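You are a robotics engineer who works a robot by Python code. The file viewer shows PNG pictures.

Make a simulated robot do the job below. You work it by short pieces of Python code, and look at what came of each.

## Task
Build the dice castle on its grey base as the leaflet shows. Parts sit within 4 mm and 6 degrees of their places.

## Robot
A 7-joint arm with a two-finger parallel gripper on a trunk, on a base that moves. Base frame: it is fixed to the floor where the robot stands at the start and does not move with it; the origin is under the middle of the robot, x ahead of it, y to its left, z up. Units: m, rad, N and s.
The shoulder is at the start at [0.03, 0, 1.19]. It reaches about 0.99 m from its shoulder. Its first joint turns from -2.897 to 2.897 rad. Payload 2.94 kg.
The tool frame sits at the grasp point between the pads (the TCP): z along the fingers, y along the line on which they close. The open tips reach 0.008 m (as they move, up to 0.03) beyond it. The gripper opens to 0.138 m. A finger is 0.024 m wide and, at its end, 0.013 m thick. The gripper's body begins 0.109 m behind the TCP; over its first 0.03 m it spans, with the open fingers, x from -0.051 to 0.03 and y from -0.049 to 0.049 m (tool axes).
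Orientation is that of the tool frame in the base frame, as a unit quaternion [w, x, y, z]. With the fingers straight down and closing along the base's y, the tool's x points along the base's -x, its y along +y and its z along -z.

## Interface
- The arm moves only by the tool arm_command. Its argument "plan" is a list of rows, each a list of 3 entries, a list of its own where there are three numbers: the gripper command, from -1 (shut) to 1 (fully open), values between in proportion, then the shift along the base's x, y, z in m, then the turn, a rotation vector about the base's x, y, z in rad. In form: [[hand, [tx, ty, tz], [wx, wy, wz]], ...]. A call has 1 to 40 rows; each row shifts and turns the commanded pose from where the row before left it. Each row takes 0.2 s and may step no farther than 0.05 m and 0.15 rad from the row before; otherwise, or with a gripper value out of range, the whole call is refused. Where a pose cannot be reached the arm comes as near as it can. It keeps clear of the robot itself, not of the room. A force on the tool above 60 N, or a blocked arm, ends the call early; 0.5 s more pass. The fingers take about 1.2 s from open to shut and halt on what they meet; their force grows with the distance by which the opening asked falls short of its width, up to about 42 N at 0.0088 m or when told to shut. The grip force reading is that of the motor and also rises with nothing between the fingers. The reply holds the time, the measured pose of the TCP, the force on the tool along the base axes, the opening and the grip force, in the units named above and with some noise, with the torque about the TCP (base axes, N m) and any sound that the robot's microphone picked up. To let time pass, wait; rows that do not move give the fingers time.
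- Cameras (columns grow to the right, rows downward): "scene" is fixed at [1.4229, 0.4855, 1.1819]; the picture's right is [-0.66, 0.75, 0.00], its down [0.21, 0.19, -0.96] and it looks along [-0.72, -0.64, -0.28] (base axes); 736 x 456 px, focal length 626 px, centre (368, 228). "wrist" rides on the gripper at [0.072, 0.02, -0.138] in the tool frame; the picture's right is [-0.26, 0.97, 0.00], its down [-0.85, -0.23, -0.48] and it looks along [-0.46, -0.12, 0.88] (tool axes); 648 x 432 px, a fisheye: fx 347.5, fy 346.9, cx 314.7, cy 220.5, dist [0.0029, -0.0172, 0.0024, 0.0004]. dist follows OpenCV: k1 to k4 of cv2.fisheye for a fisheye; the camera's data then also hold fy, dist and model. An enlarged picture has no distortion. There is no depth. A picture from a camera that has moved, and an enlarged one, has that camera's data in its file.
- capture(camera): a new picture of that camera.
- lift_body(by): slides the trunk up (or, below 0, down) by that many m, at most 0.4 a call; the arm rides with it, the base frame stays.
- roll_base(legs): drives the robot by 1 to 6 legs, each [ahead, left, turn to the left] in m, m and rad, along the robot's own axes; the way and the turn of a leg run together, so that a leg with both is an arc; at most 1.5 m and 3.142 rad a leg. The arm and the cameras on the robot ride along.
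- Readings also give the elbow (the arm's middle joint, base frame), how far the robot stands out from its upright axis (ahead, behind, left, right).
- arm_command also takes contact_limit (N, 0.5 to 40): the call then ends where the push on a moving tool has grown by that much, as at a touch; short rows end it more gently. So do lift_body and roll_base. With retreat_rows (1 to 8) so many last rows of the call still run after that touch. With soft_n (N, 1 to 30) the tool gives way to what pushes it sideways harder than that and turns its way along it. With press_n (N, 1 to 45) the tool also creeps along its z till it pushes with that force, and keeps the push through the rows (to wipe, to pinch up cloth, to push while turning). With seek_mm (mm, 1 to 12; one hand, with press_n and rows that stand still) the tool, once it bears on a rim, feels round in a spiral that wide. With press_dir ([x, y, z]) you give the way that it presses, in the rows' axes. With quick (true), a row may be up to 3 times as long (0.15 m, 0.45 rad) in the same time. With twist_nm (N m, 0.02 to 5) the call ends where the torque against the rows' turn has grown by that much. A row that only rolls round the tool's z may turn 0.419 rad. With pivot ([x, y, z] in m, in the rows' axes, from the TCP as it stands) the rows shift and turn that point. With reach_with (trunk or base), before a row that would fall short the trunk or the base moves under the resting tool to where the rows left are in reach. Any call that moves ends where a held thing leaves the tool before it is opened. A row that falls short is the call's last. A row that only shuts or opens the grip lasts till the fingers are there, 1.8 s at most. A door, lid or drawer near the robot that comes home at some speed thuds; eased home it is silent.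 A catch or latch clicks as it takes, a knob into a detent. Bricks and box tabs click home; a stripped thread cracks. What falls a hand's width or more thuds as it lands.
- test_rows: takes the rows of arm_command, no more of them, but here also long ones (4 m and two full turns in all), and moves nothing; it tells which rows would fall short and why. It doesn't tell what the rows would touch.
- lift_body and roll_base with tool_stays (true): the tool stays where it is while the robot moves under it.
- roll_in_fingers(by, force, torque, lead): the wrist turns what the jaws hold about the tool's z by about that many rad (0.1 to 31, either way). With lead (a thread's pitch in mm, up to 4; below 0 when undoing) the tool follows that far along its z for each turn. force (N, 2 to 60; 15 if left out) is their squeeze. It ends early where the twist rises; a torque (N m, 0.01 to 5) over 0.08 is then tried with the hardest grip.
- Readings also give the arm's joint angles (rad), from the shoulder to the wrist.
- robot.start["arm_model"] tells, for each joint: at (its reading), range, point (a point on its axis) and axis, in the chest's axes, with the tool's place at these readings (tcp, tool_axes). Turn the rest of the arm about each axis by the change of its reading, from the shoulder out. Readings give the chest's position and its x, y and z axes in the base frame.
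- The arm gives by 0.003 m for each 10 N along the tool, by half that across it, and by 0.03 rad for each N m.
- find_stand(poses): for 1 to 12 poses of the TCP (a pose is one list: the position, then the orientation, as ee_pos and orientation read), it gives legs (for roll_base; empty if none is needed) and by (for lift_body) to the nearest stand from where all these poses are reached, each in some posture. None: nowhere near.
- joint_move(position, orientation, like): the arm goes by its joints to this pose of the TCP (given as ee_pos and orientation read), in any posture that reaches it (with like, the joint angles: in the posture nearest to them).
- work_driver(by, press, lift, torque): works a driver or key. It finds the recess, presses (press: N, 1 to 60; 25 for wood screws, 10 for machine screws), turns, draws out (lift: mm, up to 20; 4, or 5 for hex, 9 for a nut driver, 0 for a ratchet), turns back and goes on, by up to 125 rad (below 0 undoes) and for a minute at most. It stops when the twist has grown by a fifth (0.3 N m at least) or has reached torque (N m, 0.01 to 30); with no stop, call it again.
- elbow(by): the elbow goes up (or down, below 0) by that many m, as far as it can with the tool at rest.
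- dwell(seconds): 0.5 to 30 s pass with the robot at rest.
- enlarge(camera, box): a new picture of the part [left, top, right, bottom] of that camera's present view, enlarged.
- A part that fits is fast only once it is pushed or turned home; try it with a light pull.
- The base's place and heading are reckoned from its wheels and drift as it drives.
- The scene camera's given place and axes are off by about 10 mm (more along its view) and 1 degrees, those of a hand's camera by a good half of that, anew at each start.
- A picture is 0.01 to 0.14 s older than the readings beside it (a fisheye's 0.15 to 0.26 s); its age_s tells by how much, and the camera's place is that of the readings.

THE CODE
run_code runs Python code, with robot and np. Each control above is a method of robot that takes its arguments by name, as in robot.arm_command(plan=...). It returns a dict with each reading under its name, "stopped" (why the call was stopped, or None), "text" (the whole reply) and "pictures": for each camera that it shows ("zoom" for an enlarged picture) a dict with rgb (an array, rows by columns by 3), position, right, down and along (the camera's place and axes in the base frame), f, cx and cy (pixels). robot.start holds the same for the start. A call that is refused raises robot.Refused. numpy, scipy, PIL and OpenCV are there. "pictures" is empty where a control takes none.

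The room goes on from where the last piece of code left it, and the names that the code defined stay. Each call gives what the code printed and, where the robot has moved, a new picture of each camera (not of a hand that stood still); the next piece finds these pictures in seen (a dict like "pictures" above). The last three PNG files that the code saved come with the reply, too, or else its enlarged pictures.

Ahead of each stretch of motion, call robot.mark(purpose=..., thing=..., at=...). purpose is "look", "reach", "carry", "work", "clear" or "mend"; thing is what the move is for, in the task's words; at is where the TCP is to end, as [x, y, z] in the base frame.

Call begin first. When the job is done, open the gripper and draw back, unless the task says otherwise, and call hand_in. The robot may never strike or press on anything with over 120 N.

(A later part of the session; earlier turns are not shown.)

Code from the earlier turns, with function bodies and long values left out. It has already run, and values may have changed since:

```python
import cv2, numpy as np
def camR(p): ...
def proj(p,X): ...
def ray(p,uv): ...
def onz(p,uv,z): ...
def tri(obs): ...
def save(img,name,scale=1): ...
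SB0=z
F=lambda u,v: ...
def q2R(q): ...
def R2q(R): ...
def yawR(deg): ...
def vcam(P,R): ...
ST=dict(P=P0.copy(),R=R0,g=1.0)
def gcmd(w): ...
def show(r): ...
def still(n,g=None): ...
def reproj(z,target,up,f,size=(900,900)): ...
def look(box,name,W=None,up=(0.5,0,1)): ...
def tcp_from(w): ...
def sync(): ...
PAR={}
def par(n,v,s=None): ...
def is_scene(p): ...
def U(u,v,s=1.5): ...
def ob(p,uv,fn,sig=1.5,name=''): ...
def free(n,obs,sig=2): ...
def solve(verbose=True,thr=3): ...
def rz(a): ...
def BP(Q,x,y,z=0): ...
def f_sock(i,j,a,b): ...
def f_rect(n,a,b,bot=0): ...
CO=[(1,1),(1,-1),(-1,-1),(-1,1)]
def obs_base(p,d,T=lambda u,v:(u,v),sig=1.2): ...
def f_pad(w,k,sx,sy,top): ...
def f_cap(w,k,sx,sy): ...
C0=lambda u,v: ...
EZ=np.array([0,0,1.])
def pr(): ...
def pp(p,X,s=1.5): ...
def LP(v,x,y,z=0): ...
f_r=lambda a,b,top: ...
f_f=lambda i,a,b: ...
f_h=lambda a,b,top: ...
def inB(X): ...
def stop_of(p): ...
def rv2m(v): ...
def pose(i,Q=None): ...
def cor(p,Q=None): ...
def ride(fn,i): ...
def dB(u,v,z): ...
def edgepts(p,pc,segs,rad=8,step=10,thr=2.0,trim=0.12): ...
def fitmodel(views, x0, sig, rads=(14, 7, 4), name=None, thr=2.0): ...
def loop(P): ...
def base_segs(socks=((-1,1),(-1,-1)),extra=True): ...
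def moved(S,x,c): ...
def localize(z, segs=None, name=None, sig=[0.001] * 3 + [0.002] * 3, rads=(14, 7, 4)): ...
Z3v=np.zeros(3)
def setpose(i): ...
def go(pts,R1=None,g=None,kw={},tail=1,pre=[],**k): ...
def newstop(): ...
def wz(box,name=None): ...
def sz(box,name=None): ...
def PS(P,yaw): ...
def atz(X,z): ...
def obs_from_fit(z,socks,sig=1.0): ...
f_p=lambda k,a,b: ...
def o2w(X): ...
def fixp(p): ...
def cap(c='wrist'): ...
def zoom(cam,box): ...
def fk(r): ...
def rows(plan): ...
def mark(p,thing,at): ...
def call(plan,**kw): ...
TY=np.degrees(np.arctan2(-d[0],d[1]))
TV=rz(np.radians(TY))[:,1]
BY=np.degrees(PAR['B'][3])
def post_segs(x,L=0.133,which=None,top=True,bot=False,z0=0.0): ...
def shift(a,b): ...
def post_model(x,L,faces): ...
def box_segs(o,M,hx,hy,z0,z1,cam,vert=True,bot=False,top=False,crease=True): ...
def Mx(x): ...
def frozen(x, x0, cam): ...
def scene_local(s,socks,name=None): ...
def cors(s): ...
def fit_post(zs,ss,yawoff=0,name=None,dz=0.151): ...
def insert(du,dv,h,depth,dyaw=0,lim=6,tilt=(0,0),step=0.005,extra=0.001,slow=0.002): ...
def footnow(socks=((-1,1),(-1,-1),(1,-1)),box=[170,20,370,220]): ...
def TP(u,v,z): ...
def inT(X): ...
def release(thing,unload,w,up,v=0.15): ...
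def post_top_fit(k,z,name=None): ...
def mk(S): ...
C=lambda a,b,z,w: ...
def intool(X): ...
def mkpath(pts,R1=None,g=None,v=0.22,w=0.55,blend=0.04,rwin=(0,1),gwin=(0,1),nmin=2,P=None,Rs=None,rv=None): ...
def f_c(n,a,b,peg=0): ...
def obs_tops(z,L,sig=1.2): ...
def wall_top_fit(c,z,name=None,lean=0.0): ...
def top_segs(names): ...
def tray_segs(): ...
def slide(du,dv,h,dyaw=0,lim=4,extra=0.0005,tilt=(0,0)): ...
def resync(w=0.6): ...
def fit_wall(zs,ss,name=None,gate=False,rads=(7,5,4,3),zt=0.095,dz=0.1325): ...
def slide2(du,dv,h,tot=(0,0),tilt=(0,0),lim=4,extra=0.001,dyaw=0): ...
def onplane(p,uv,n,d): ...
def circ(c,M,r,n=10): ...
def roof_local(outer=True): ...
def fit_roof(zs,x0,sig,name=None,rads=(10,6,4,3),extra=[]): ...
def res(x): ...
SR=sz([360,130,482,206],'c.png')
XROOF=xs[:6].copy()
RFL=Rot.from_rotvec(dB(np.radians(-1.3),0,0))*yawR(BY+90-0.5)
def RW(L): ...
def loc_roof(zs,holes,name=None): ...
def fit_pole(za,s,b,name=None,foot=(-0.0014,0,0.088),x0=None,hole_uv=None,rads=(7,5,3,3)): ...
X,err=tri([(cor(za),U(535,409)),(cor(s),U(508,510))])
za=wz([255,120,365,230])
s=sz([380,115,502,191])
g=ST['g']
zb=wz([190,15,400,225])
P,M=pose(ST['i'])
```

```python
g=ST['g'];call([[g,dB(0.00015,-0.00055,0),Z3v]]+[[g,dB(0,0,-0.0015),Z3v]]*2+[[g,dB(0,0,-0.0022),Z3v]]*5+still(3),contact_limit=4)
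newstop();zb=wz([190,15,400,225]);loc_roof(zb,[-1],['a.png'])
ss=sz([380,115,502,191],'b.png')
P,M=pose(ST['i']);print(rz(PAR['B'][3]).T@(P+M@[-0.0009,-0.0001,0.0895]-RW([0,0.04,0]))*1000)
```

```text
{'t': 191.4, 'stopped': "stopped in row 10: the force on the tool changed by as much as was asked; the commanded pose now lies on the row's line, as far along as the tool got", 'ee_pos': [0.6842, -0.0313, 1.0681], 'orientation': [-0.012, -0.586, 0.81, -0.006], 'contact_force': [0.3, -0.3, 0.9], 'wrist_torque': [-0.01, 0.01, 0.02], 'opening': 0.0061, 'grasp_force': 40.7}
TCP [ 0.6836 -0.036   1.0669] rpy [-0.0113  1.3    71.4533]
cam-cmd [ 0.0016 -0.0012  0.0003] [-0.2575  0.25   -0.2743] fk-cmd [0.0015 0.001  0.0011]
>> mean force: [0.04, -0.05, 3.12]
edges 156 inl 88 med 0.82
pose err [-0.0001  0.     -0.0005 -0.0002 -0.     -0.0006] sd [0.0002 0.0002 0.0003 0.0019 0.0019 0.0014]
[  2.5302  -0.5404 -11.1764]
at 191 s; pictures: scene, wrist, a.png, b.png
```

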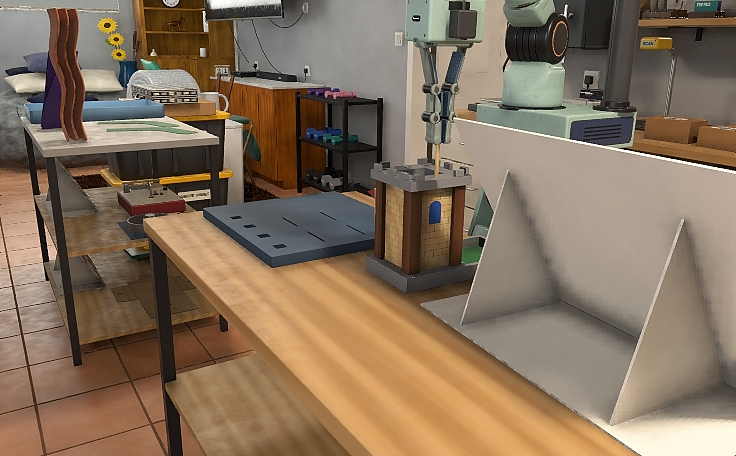

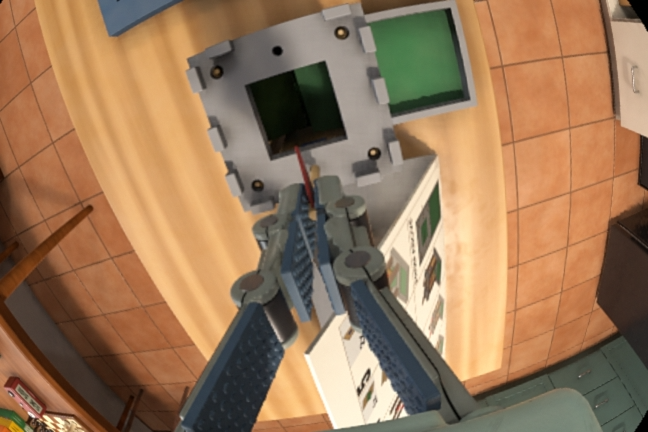

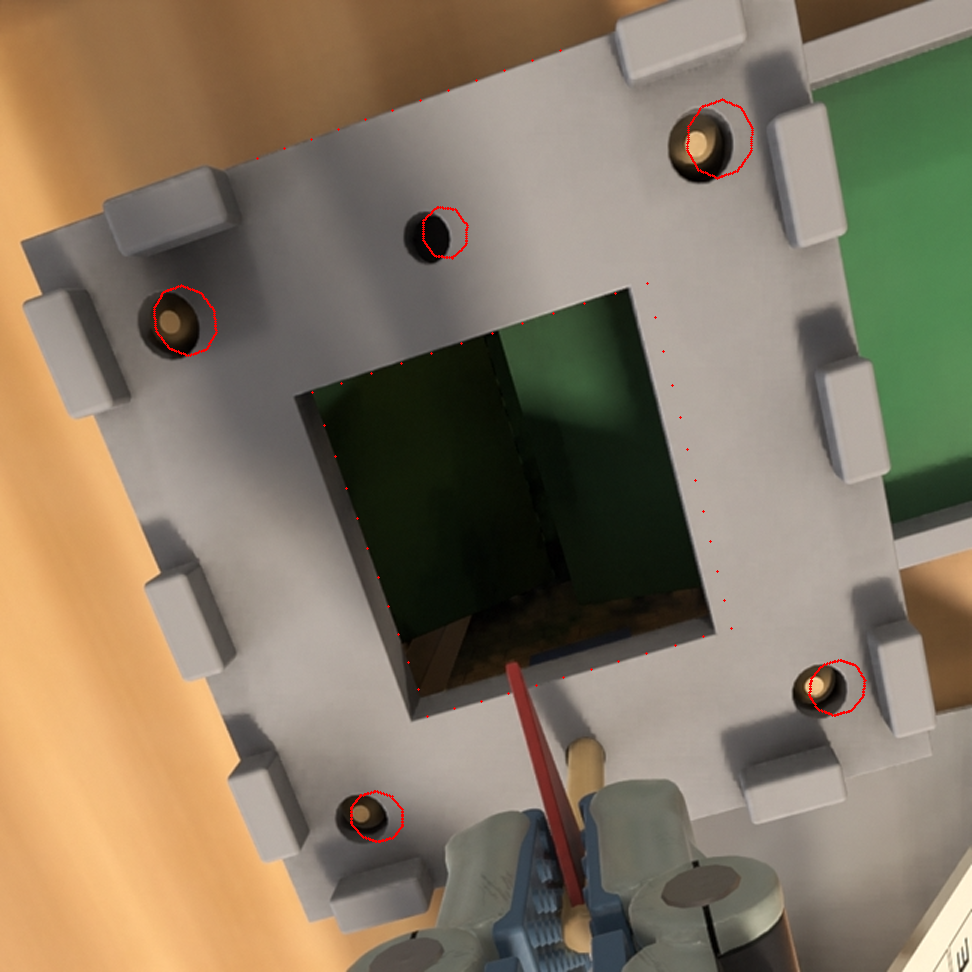

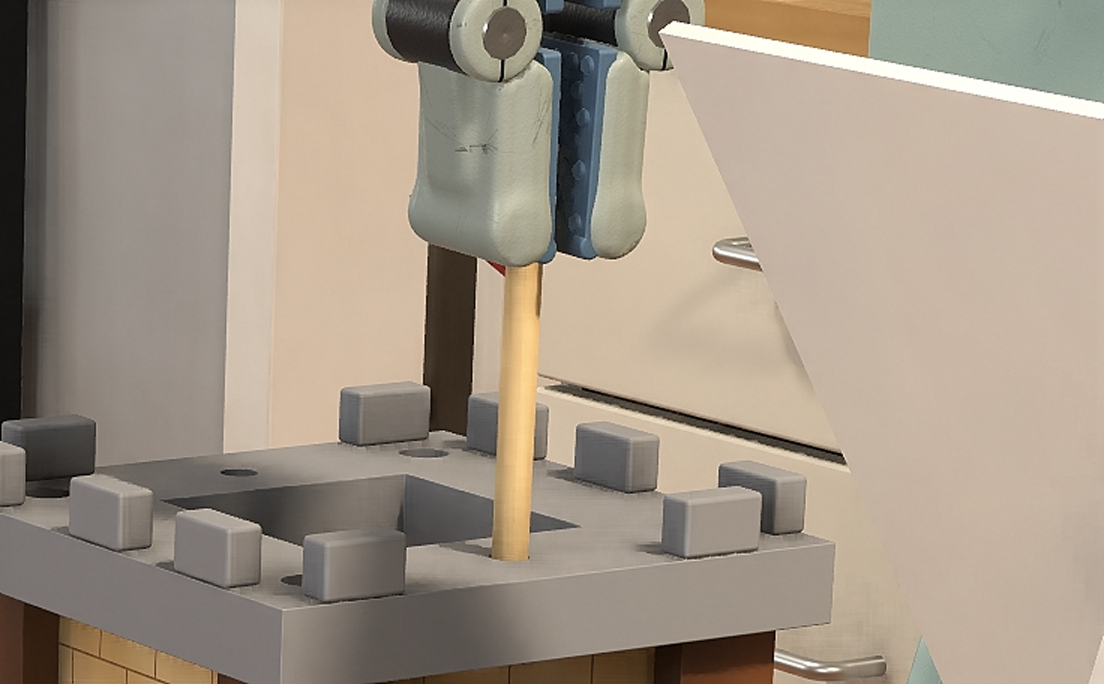

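```python
release('first flag',0.0,0.024,0.03,v=0.1)
G=PAR['f2t']+0.013*EZ+0.0002*TV;mark('reach','second flag',G)
go([atz(ST['P'],1.105),atz(G,1.05),G],yawR(TY+90),gcmd(0.024),blend=[0.01,0.065],v=0.2,rwin=(0.03,0.8),tail=3)
newstop();ZG2=wz([255,120,365,230],'a.png');s=sz([360,115,482,191],'b.png')
print(pp(ZG2,PAR['f2t']),pp(ZG2,PAR['f2b']))
```

```text
{'t': 192.9, 'stopped': None, 'ee_pos': [0.6827, -0.0308, 1.0972], 'orientation': [-0.011, -0.586, 0.81, -0.007], 'contact_force': [-0.7, -0.4, 0.4], 'wrist_torque': [0.0, -0.01, 0.02], 'opening': 0.024, 'grasp_force': 0.1}
TCP [ 0.6836 -0.036   1.0969] rpy [-0.0113  1.3    71.4533]
cam-cmd [-0.001  -0.0018 -0.0013] [-0.2029  0.3422 -0.1213] fk-cmd [ 0.0008  0.0003 -0.0002]
{'t': 196.6, 'stopped': None, 'ee_pos': [0.5146, -0.2948, 0.9157], 'orientation': [-0.003, -0.6, 0.8, -0.001], 'contact_force': [-0.3, -0.3, 0.3], 'wrist_torque': [0.03, -0.03, 0.03], 'opening': 0.024, 'grasp_force': 0.1}
TCP [ 0.514  -0.2979  0.9139] rpy [ 0.      0.     73.4883]
cam-cmd [0.0002 0.0006 0.0024] [-0.2801  0.1446 -0.1309] fk-cmd [0.0018 0.0007 0.0023]
>> mean force: [0.22, 0.07, -0.01]
[528.7 822.1] [537.7 466.8]
at 197 s; pictures: scene, wrist, a.png, b.png
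```

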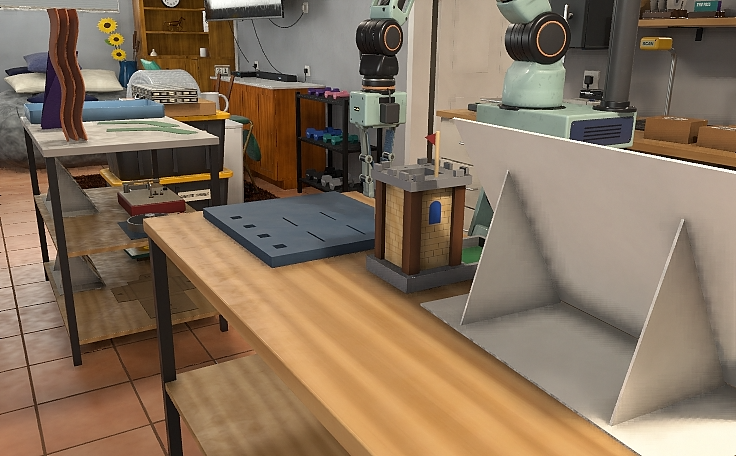

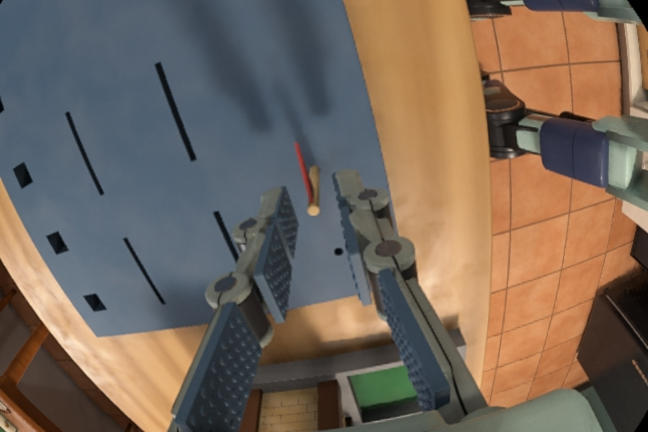

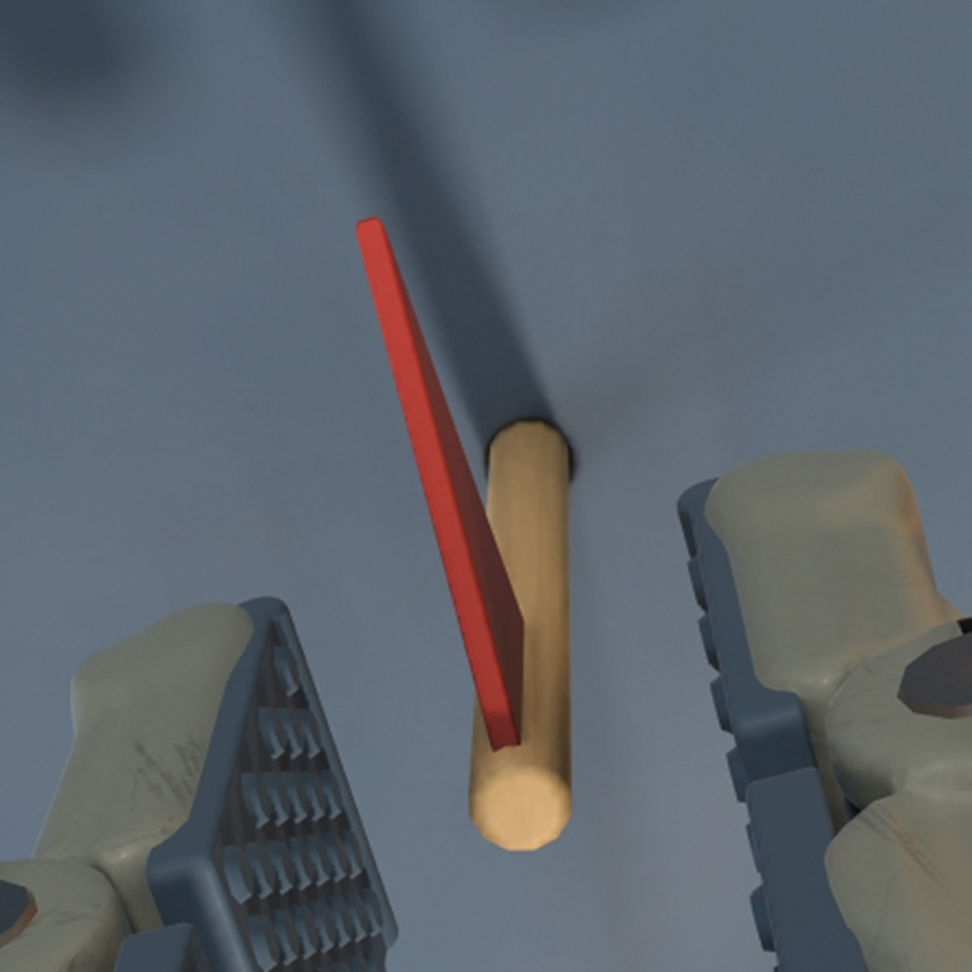

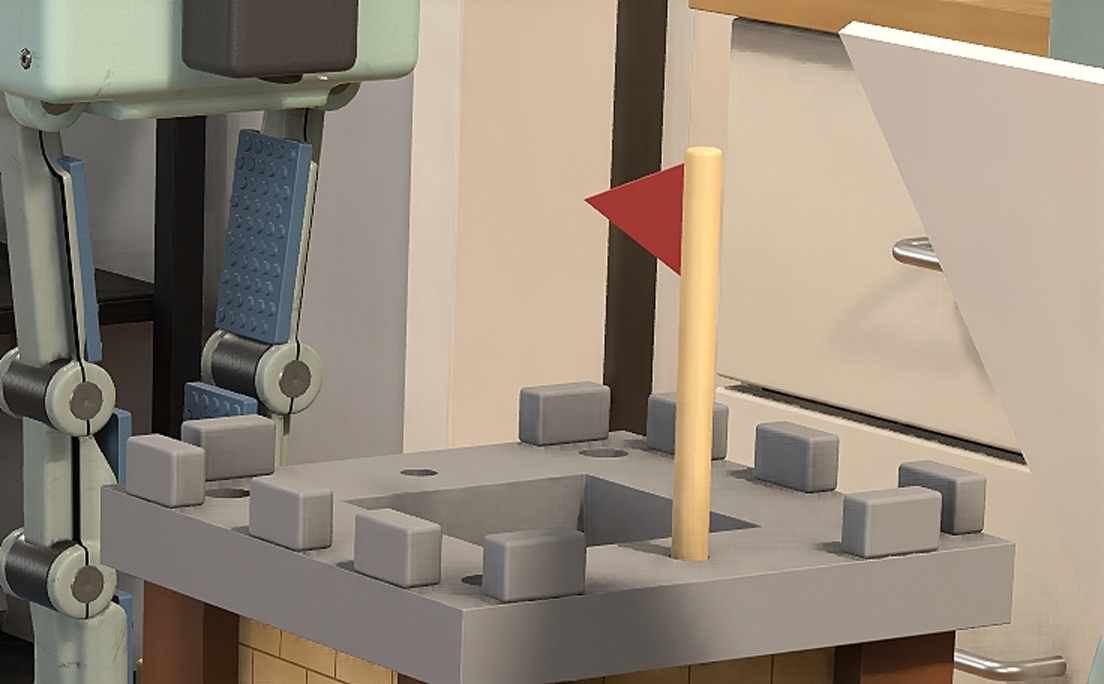

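```python
ST['P']=ST['P']+0.002*EZ
call([[gcmd(0.014),ST['R'].apply([0.0005,-0.0003,0.003]),Z3v],[gcmd(0.009),Z3v,Z3v]]+still(3,gcmd(0.0005)))
assert 0.004<ST['r']['opening']<0.007
P=ST['P'].copy();Tg=RW([0,-0.04,0])+dB(0.0003,0.0012,0);mark('carry','second flag',atz(Tg,1.067))
go([atz(P,1.11),atz(Tg,1.11),atz(Tg,1.085)],RFL,blend=[0.06,0.02],v=0.18,rwin=(0.15,0.8),tail=3)
newstop();za=wz([255,120,365,230],'a.png');zb=wz([200,100,440,320],'b.png');s=sz([380,145,430,176],'c.png')
```

```text
{'t': 198.1, 'stopped': None, 'ee_pos': [0.5169, -0.2949, 0.9124], 'orientation': [-0.003, -0.6, 0.8, -0.001], 'contact_force': [0.7, -0.5, 0.0], 'wrist_torque': [-0.04, 0.0, -0.01], 'opening': 0.006, 'grasp_force': 41.0}
TCP [ 0.5142 -0.2985  0.9129] rpy [ 0.      0.     73.4883]
cam-cmd [ 0.0001  0.0002 -0.    ] [-0.4262  0.2165 -0.1024] fk-cmd [ 0.0014  0.0005 -0.0003]
>> mean force: [0.0, -0.19, 0.2]
{'t': 202.0, 'stopped': None, 'ee_pos': [0.6588, -0.1049, 1.0834], 'orientation': [-0.012, -0.586, 0.81, -0.005], 'contact_force': [0.0, -0.5, 0.7], 'wrist_torque': [-0.04, -0.02, -0.01], 'opening': 0.006, 'grasp_force': 40.9}
TCP [ 0.6581 -0.1124  1.085 ] rpy [-0.0113  1.3    71.4533]
cam-cmd [-0.0002  0.001  -0.0004] [-0.0234  0.3049  0.0096] fk-cmd [ 0.0008  0.0014 -0.001 ]
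>> mean force: [0.1, -0.25, -0.17]
at 202 s; pictures: scene, wrist, a.png, b.png, c.png
```

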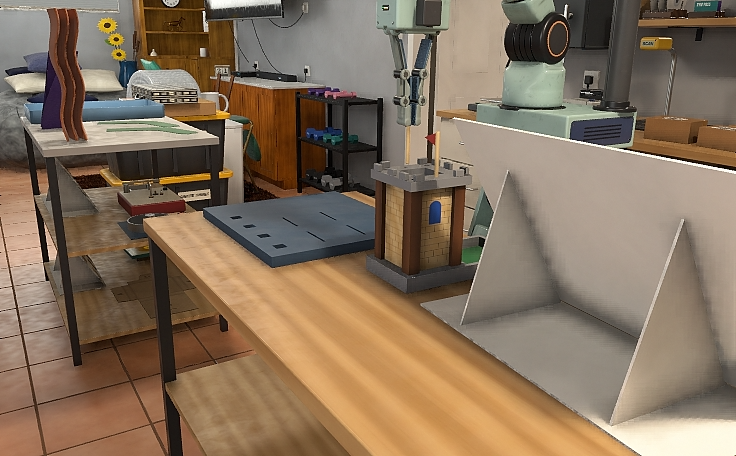

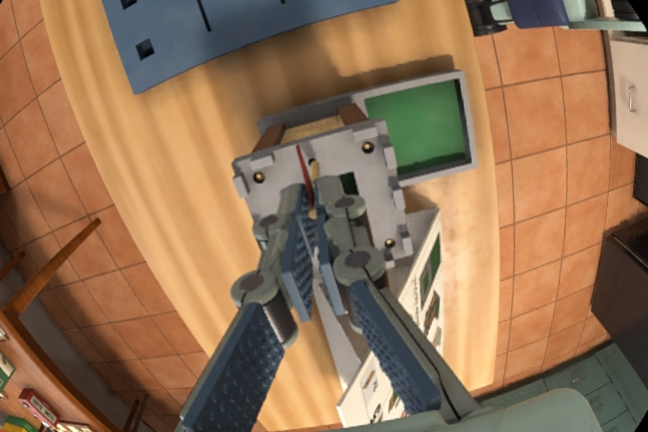

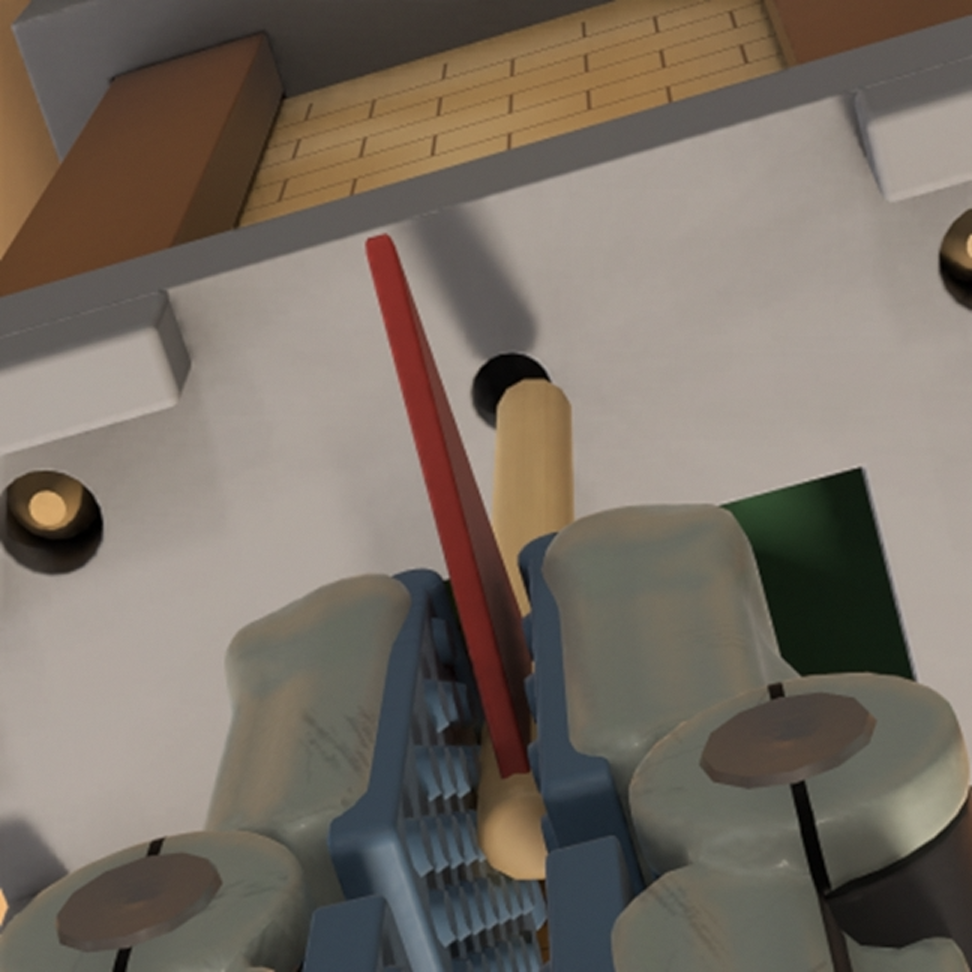

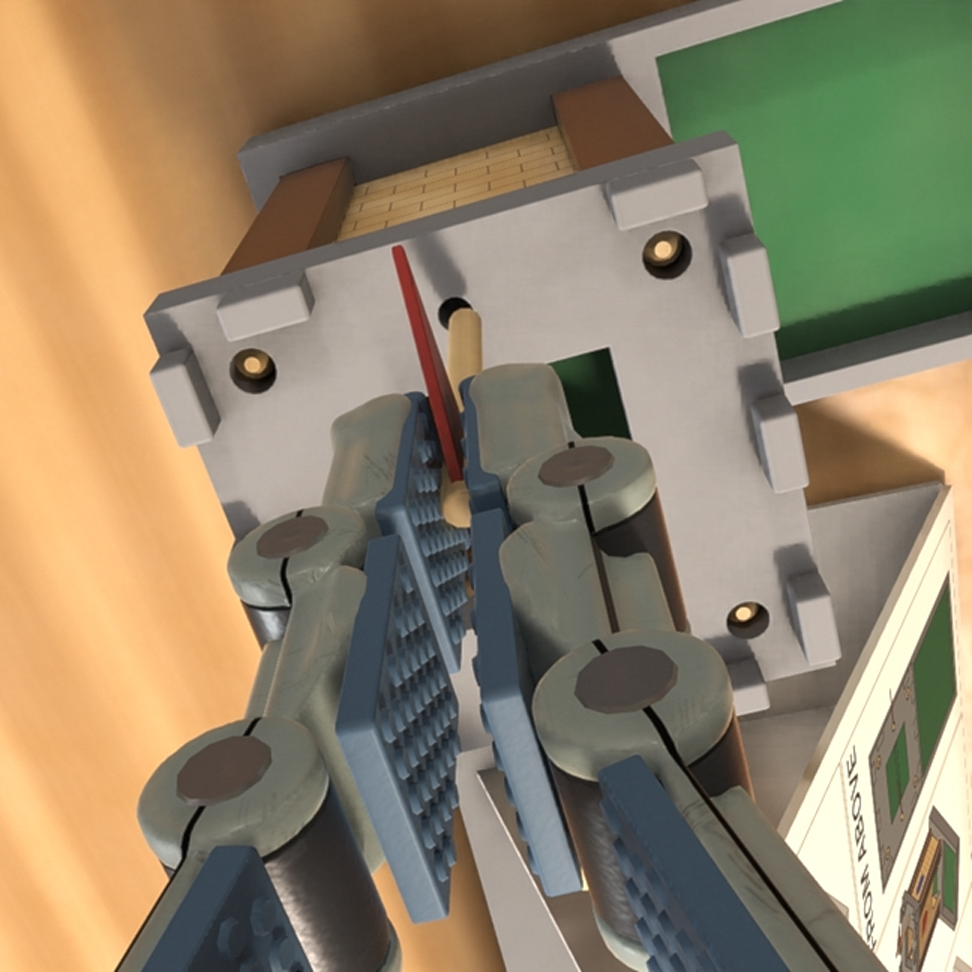

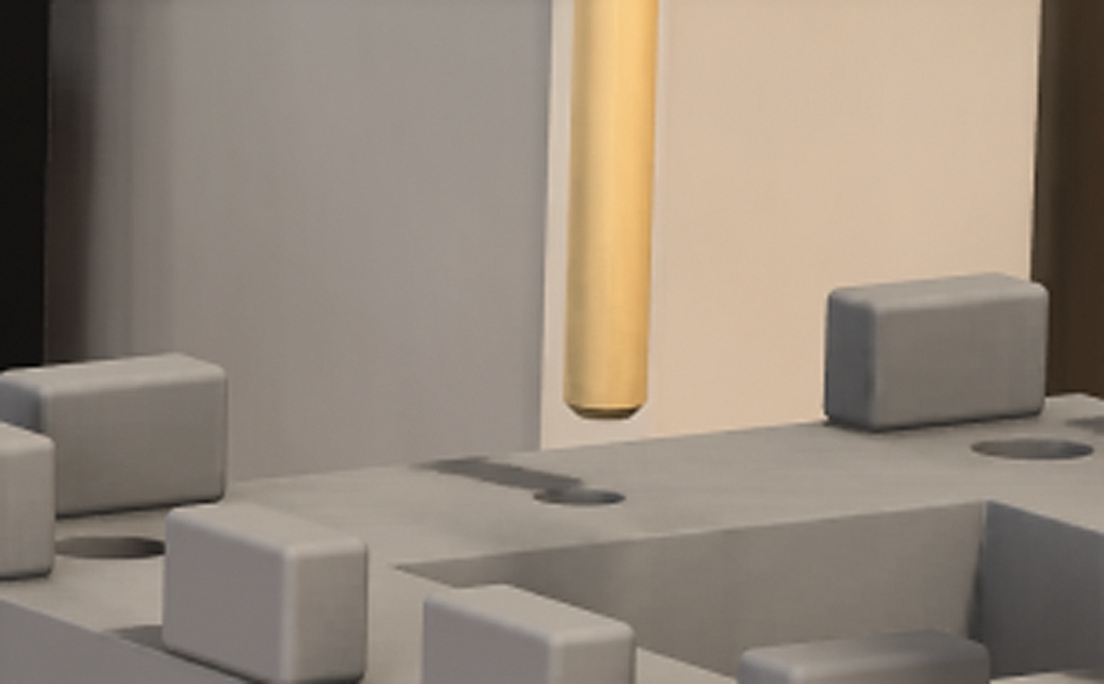

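```python
def rel(obs,Hc):
    L=[]
    for p,hole,foot in obs:
        pc=cor(p);d=ray(pc,U(*hole));pc['position']=Hc-d*np.linalg.norm(Hc-pc['position']);L.append((pc,U(*foot)))
    X,err=tri(L);e=rz(PAR['B'][3]).T@(X-Hc);print('foot-hole',e*1000,err);return e
HR=RW([0,-0.04,0]);e=rel([(za,(512,392),(534,414)),(s,(579,496),(606,402))],HR)
g=ST['g'];call([[g,dB(-e[0]*0.8,-e[1],-0.003),Z3v],[g,dB(0,0,-(e[2]-0.0052)),Z3v]]+still(3))
newstop();zz=wz([295,145,335,185],'a.png');ss=sz([380,145,430,176],'b.png')
```

```text
foot-hole [-1.9052  0.2145  6.706 ] [array([ 0.4, -0.3]), array([0.5, 0.3])]
{'t': 203.1, 'stopped': None, 'ee_pos': [0.6603, -0.108, 1.0807], 'orientation': [-0.012, -0.586, 0.81, -0.005], 'contact_force': [-0.2, 0.0, 0.1], 'wrist_torque': [0.0, 0.05, -0.01], 'opening': 0.006, 'grasp_force': 40.8}
TCP [ 0.6595 -0.1131  1.0805] rpy [-0.0113  1.3    71.4533]
cam-cmd [-0.0011  0.0003 -0.0012] [-0.0767  0.419  -0.0687] fk-cmd [ 0.0015  0.0013 -0.0001]
>> mean force: [-0.23, -0.32, -0.33]
at 203 s; pictures: scene, wrist, a.png, b.png
```

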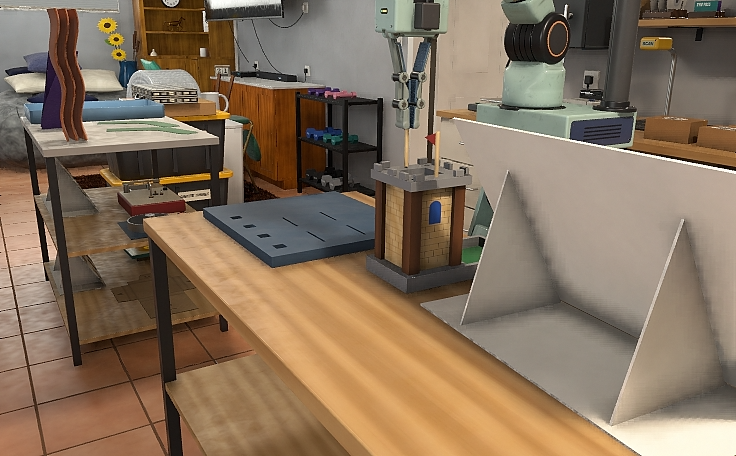

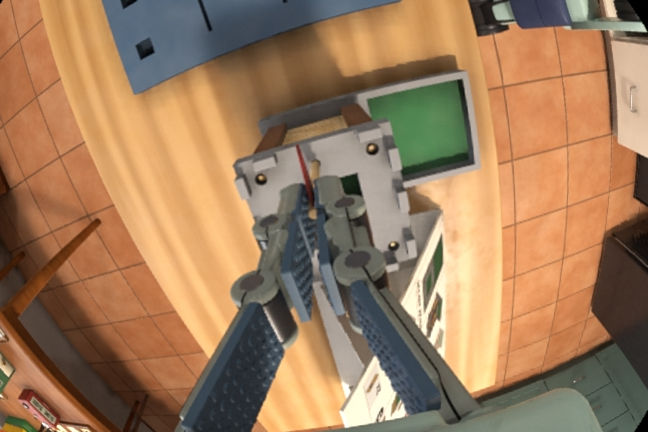

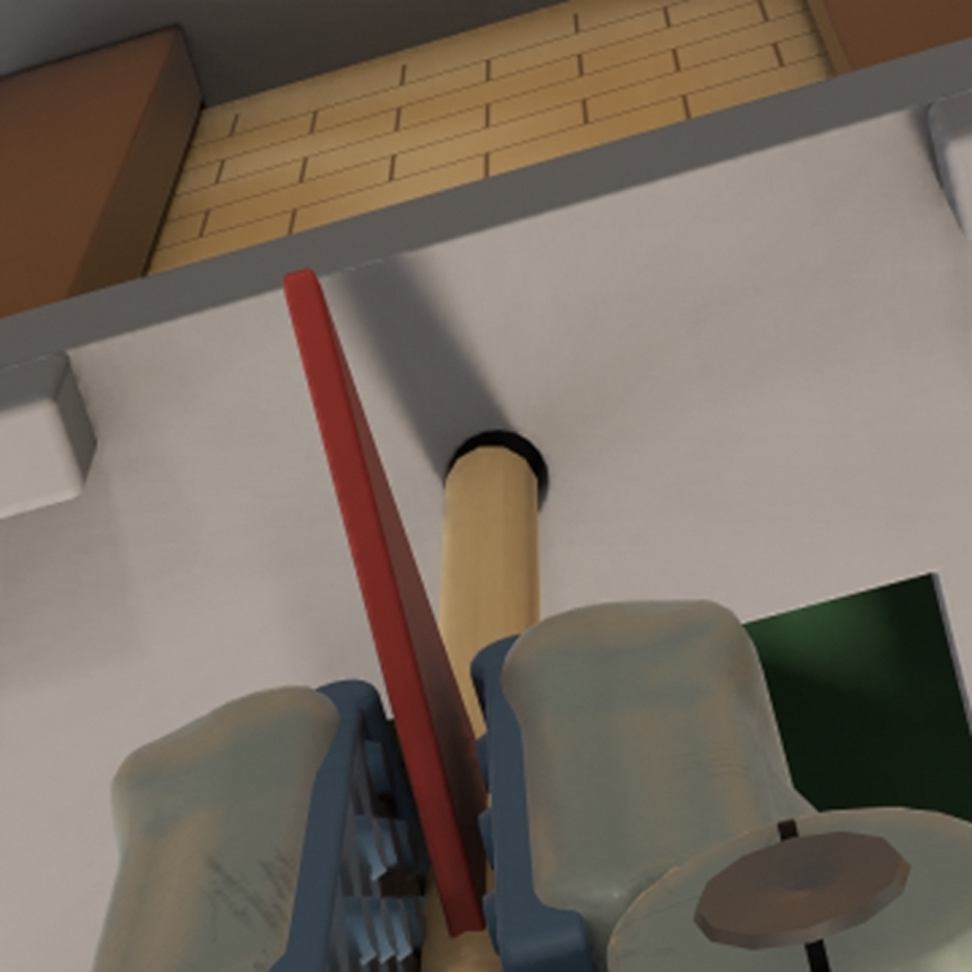

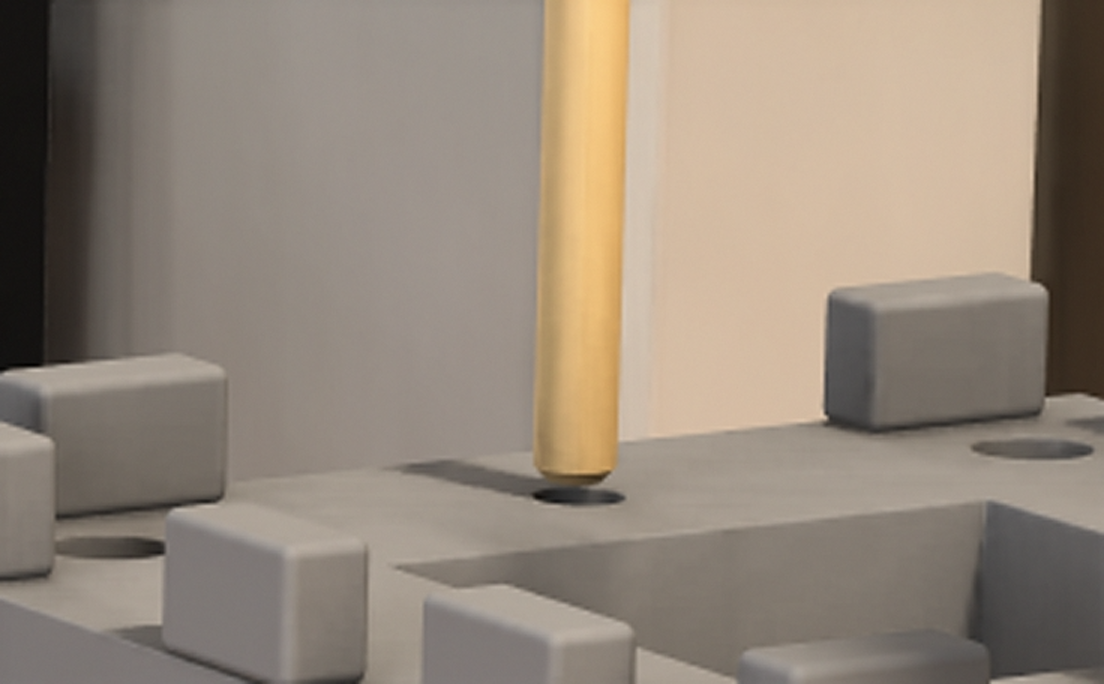

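```python
e=rel([(zz,(498,478),(491,490)),(ss,(579,496),(575.5,468))],HR)
g=ST['g'];z0=ST['P'][2];call([[g,dB(-e[0]*0.8,-e[1]*0.8,-0.0003),Z3v]]+[[g,dB(0,0,-0.0015),Z3v]]*2+[[g,dB(0,0,-0.0022),Z3v]]*5+still(3),contact_limit=4)
print(z0-ST['P'][2]);newstop();zz=wz([255,120,365,230],'a.png');ss=sz([360,115,482,191],'b.png')
```

```text
foot-hole [ 0.4161 -0.0015  2.0816] [array([ 0.5, -0.5]), array([0.6, 0. ])]
{'t': 205.5, 'stopped': "stopped in row 9: the force on the tool changed by as much as was asked; the commanded pose now lies on the row's line, as far along as the tool got", 'ee_pos': [0.6599, -0.1079, 1.0672], 'orientation': [-0.012, -0.587, 0.809, -0.005], 'contact_force': [0.4, 0.2, 0.8], 'wrist_torque': [0.01, 0.03, -0.01], 'opening': 0.006, 'grasp_force': 40.5}
TCP [ 0.6591 -0.113   1.0664] rpy [-0.0113  1.3    71.4533]
cam-cmd [0.0006 0.001  0.0001] [-0.0823  0.3005  0.0409] fk-cmd [0.0011 0.0007 0.0011]
0.014080000000000092
at 205 s; pictures: scene, wrist, a.png, b.png
```

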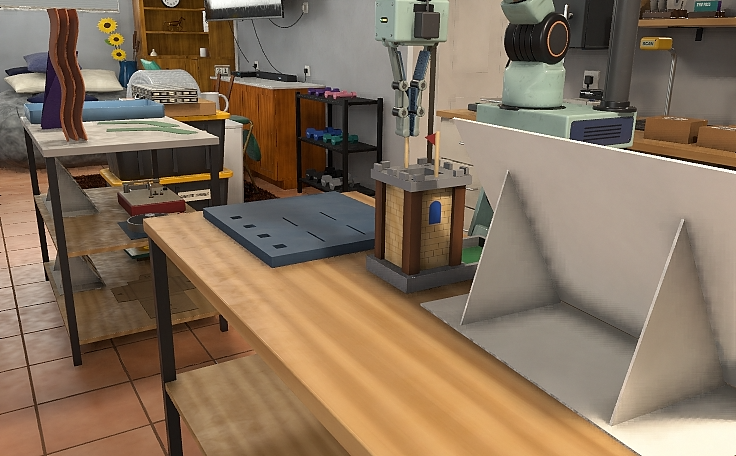

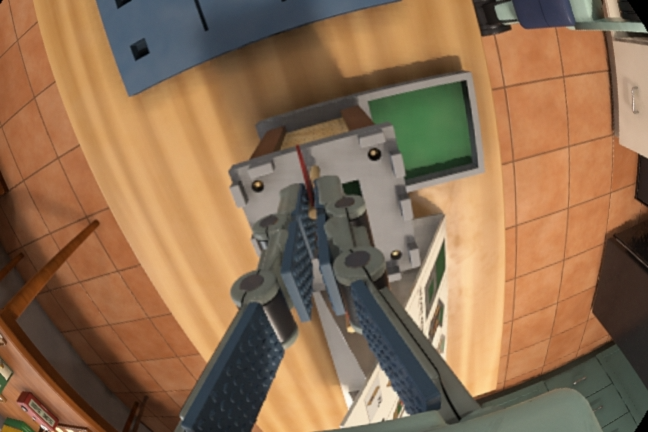

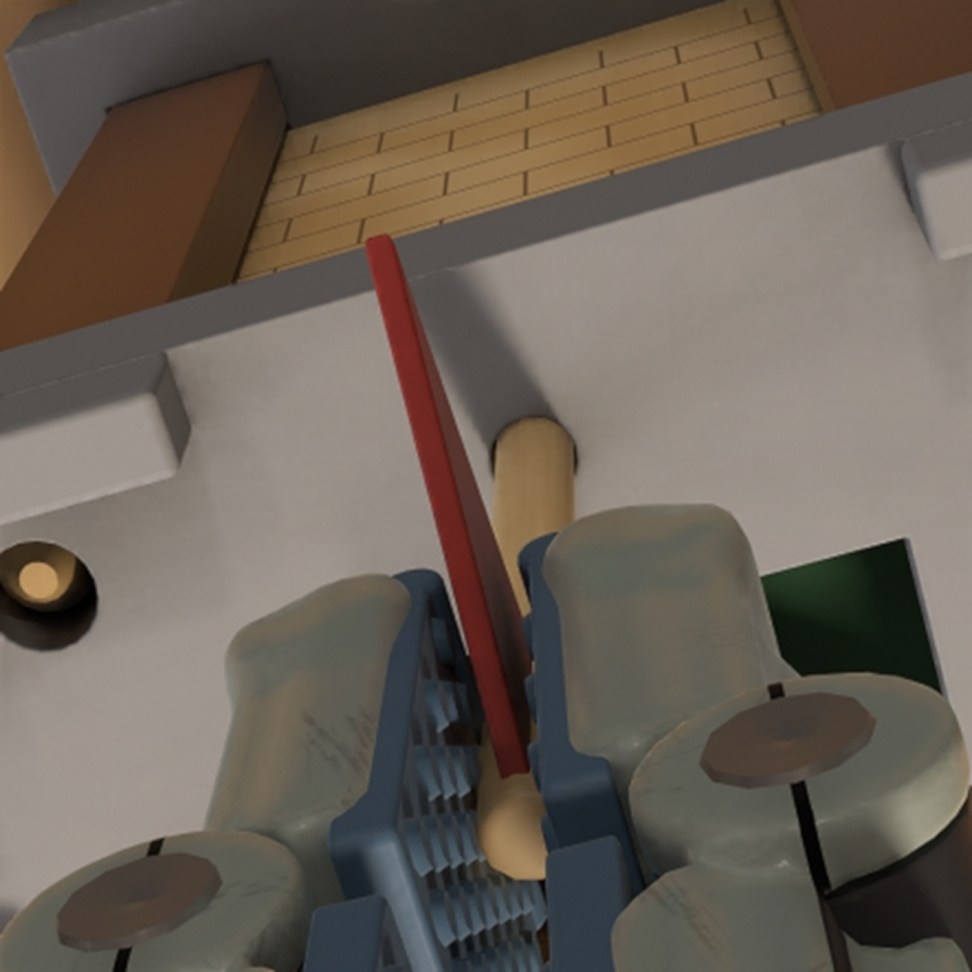

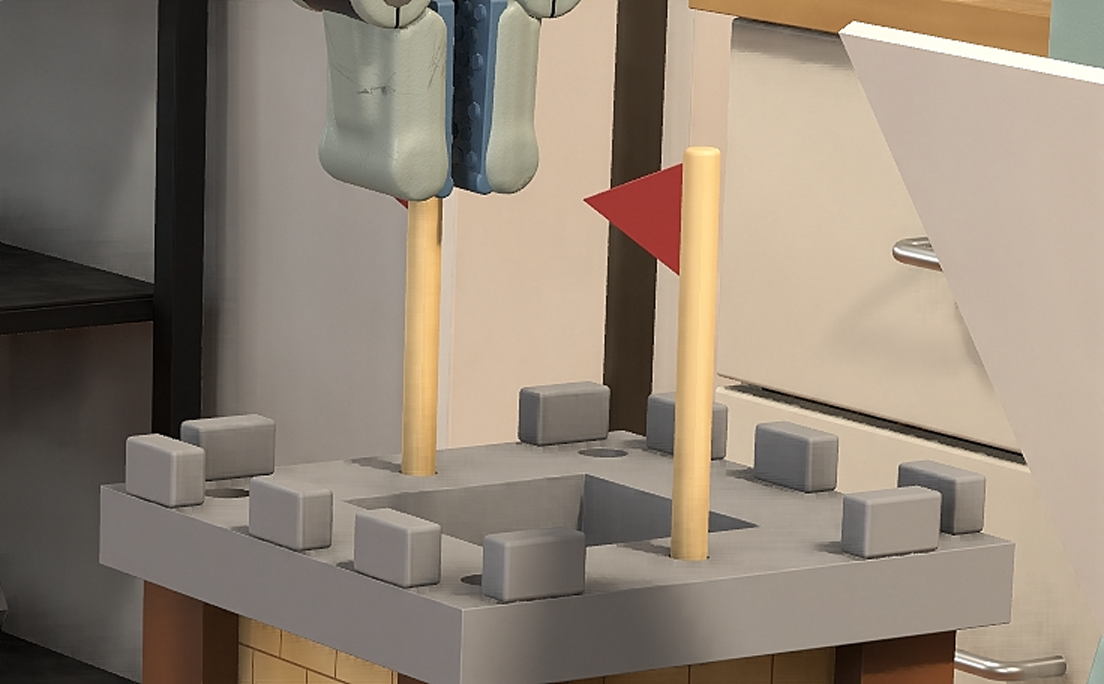

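```python
P=ST['P'].copy();E=atz(BP(PAR,-0.19,-0.01,0),1.12);mark('clear','second flag',E)
go([atz(P,1.13),E],yawR(BY),1.0,pre=still(2,gcmd(0.024)),blend=0.03,v=0.15,w=0.72,rwin=(0.17,1),gwin=(0.2,0.9),tail=3)
newstop();zf=wz([220,150,430,380]);save(zf['rgb'][::-1,::-1],'a.png',1.5);sf=sz([330,115,510,300],'b.png');sf2=sz([360,115,482,191],'c.png')
```

```text
{'t': 210.2, 'stopped': None, 'ee_pos': [0.4872, -0.0222, 1.1204], 'orientation': [-0.002, 0.154, 0.988, 0.002], 'contact_force': [-0.1, 0.4, 1.3], 'wrist_torque': [0.04, -0.02, 0.01], 'opening': 0.1376, 'grasp_force': 0.1}
TCP [ 0.4868 -0.0264  1.12  ] rpy [  0.       0.     -18.0466]
cam-cmd [-0.001  -0.0006 -0.0006] [ 0.1279  0.1337 -0.1288] fk-cmd [0.0021 0.0007 0.0013]
>> mean force: [-0.09, 0.07, -0.19]
at 210 s; pictures: scene, wrist, a.png, b.png, c.png
```

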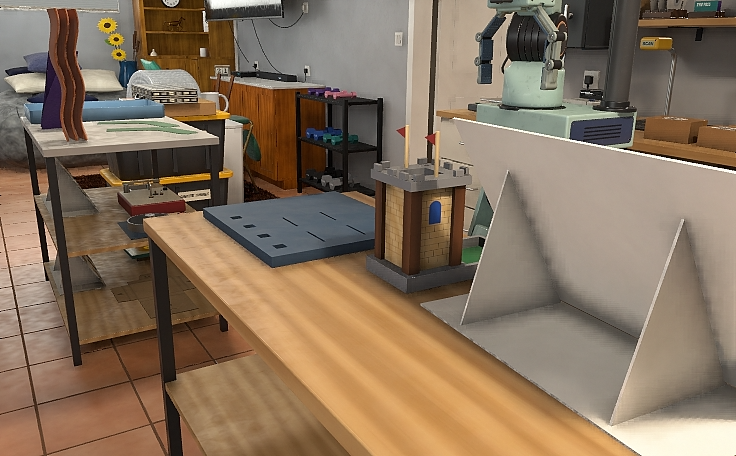

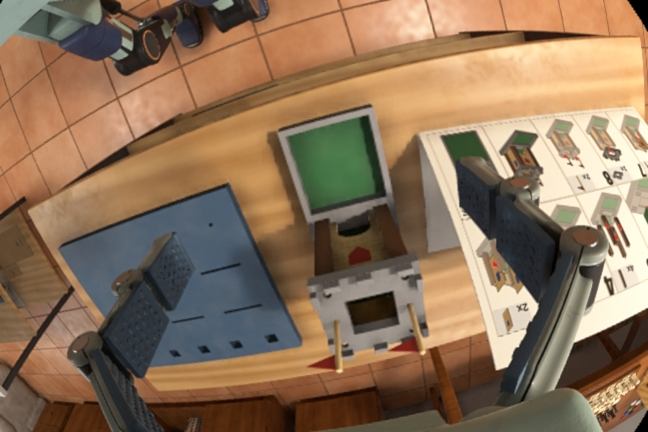

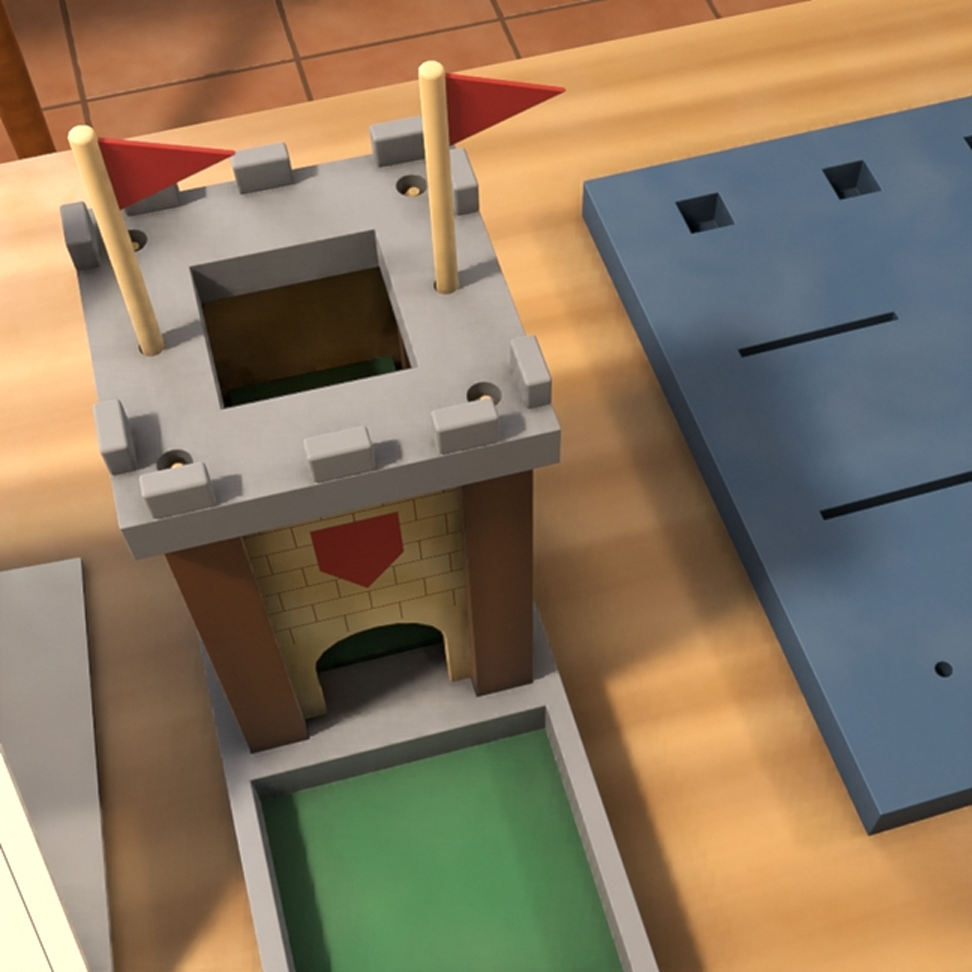

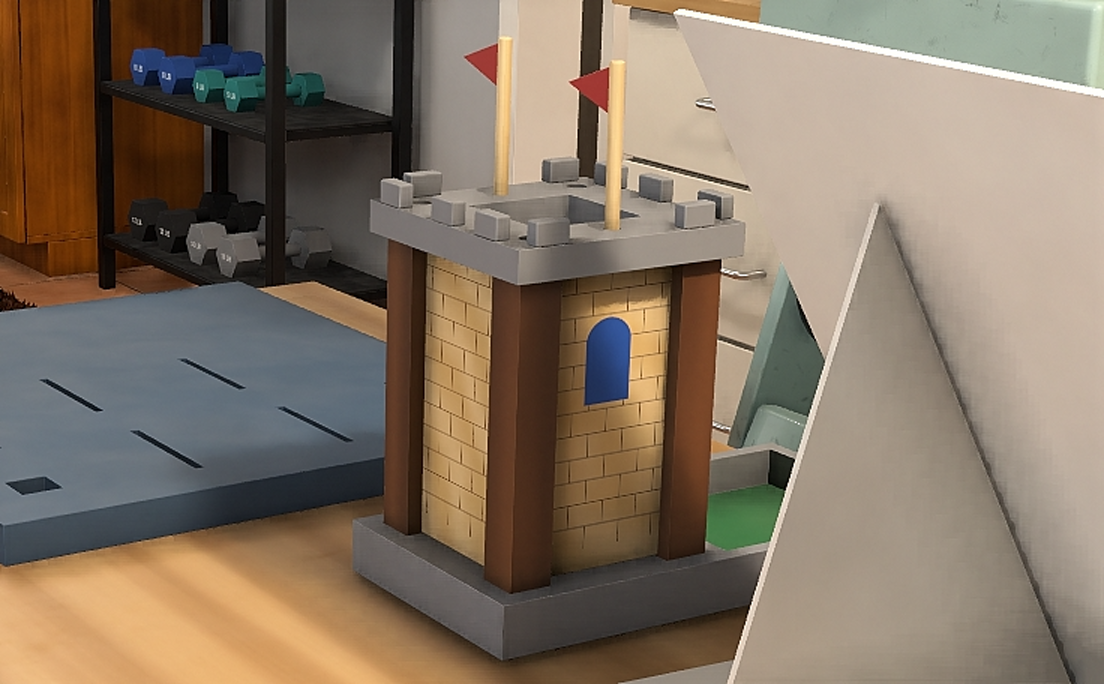

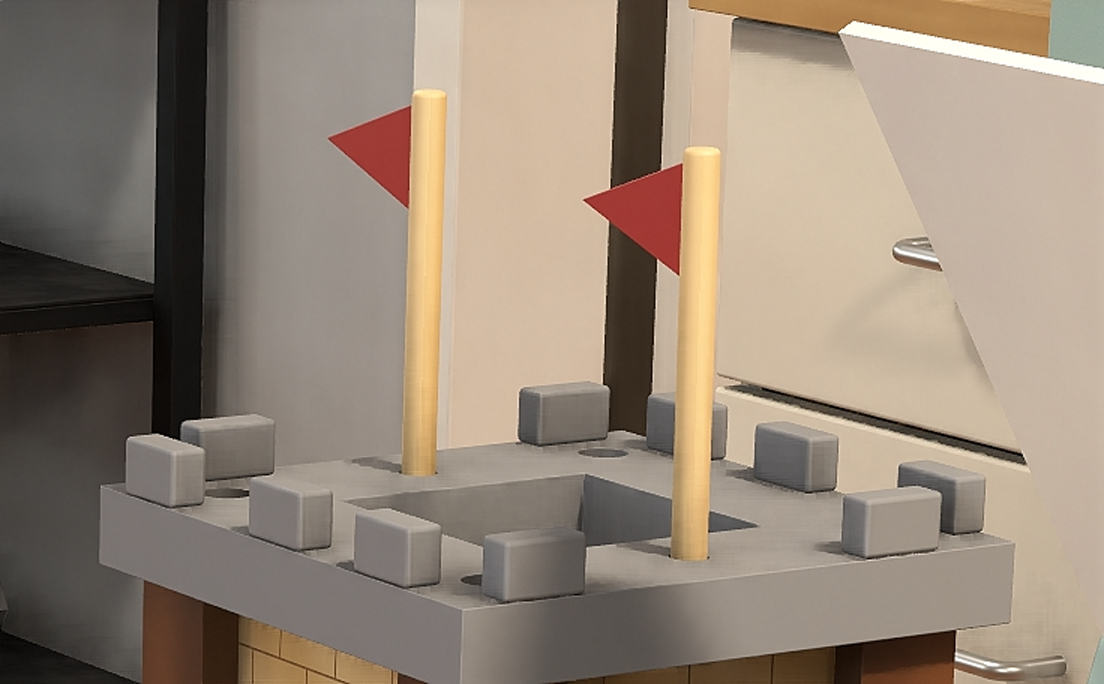

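```python
loc_roof(zf,[])
FF=lambda u,v:F(*U(u,v))
for n,t,p in [('left',((82,134),(702,150)),((236,153),(583,200))),('right',((431,68),(430,92)),((566,90),(328,139)))]:
    A=inB(tri([(cor(zf),FF(*t[0])),(cor(sf2),U(*t[1]))])[0]);Bp=inB(tri([(cor(zf),FF(*p[0])),(cor(sf2),U(*p[1]))])[0]);d=Bp-A
    print(n,'top mm',A*1000,'pennant deg',np.degrees(np.arctan2(d[0],-d[1])))
s=sz([360,130,482,206]);print('roof vs earlier px',shift({'rgb':SR['rgb'][290:400,250:700]},{'rgb':s['rgb'][290:400,250:700]}))
s=sz([355,220,495,305]);print('base vs start px',shift({'rgb':SB0['rgb'][300:420,180:420]},{'rgb':s['rgb'][300:420,180:420]}))
```

```text
edges 45 inl 43 med 0.18
pose err [ 0.0009  0.0003  0.0006  0.0001 -0.0007  0.0002] sd [0.0006 0.0005 0.0007 0.0019 0.0018 0.0019]
left top mm [ -1.338   38.3971 210.7564] pennant deg 0.6691531542355122
right top mm [ -1.1758 -40.2423 211.0419] pennant deg -0.38391629176735353
roof vs earlier px ((0.29120543546252975, -0.022722769881518445), 0.9531329303317599)
base vs start px ((-0.10025502690028532, -0.006016377612141355), 0.8853607145282957)
at 210 s; pictures: 478_zoom.png, 479_zoom.png
```

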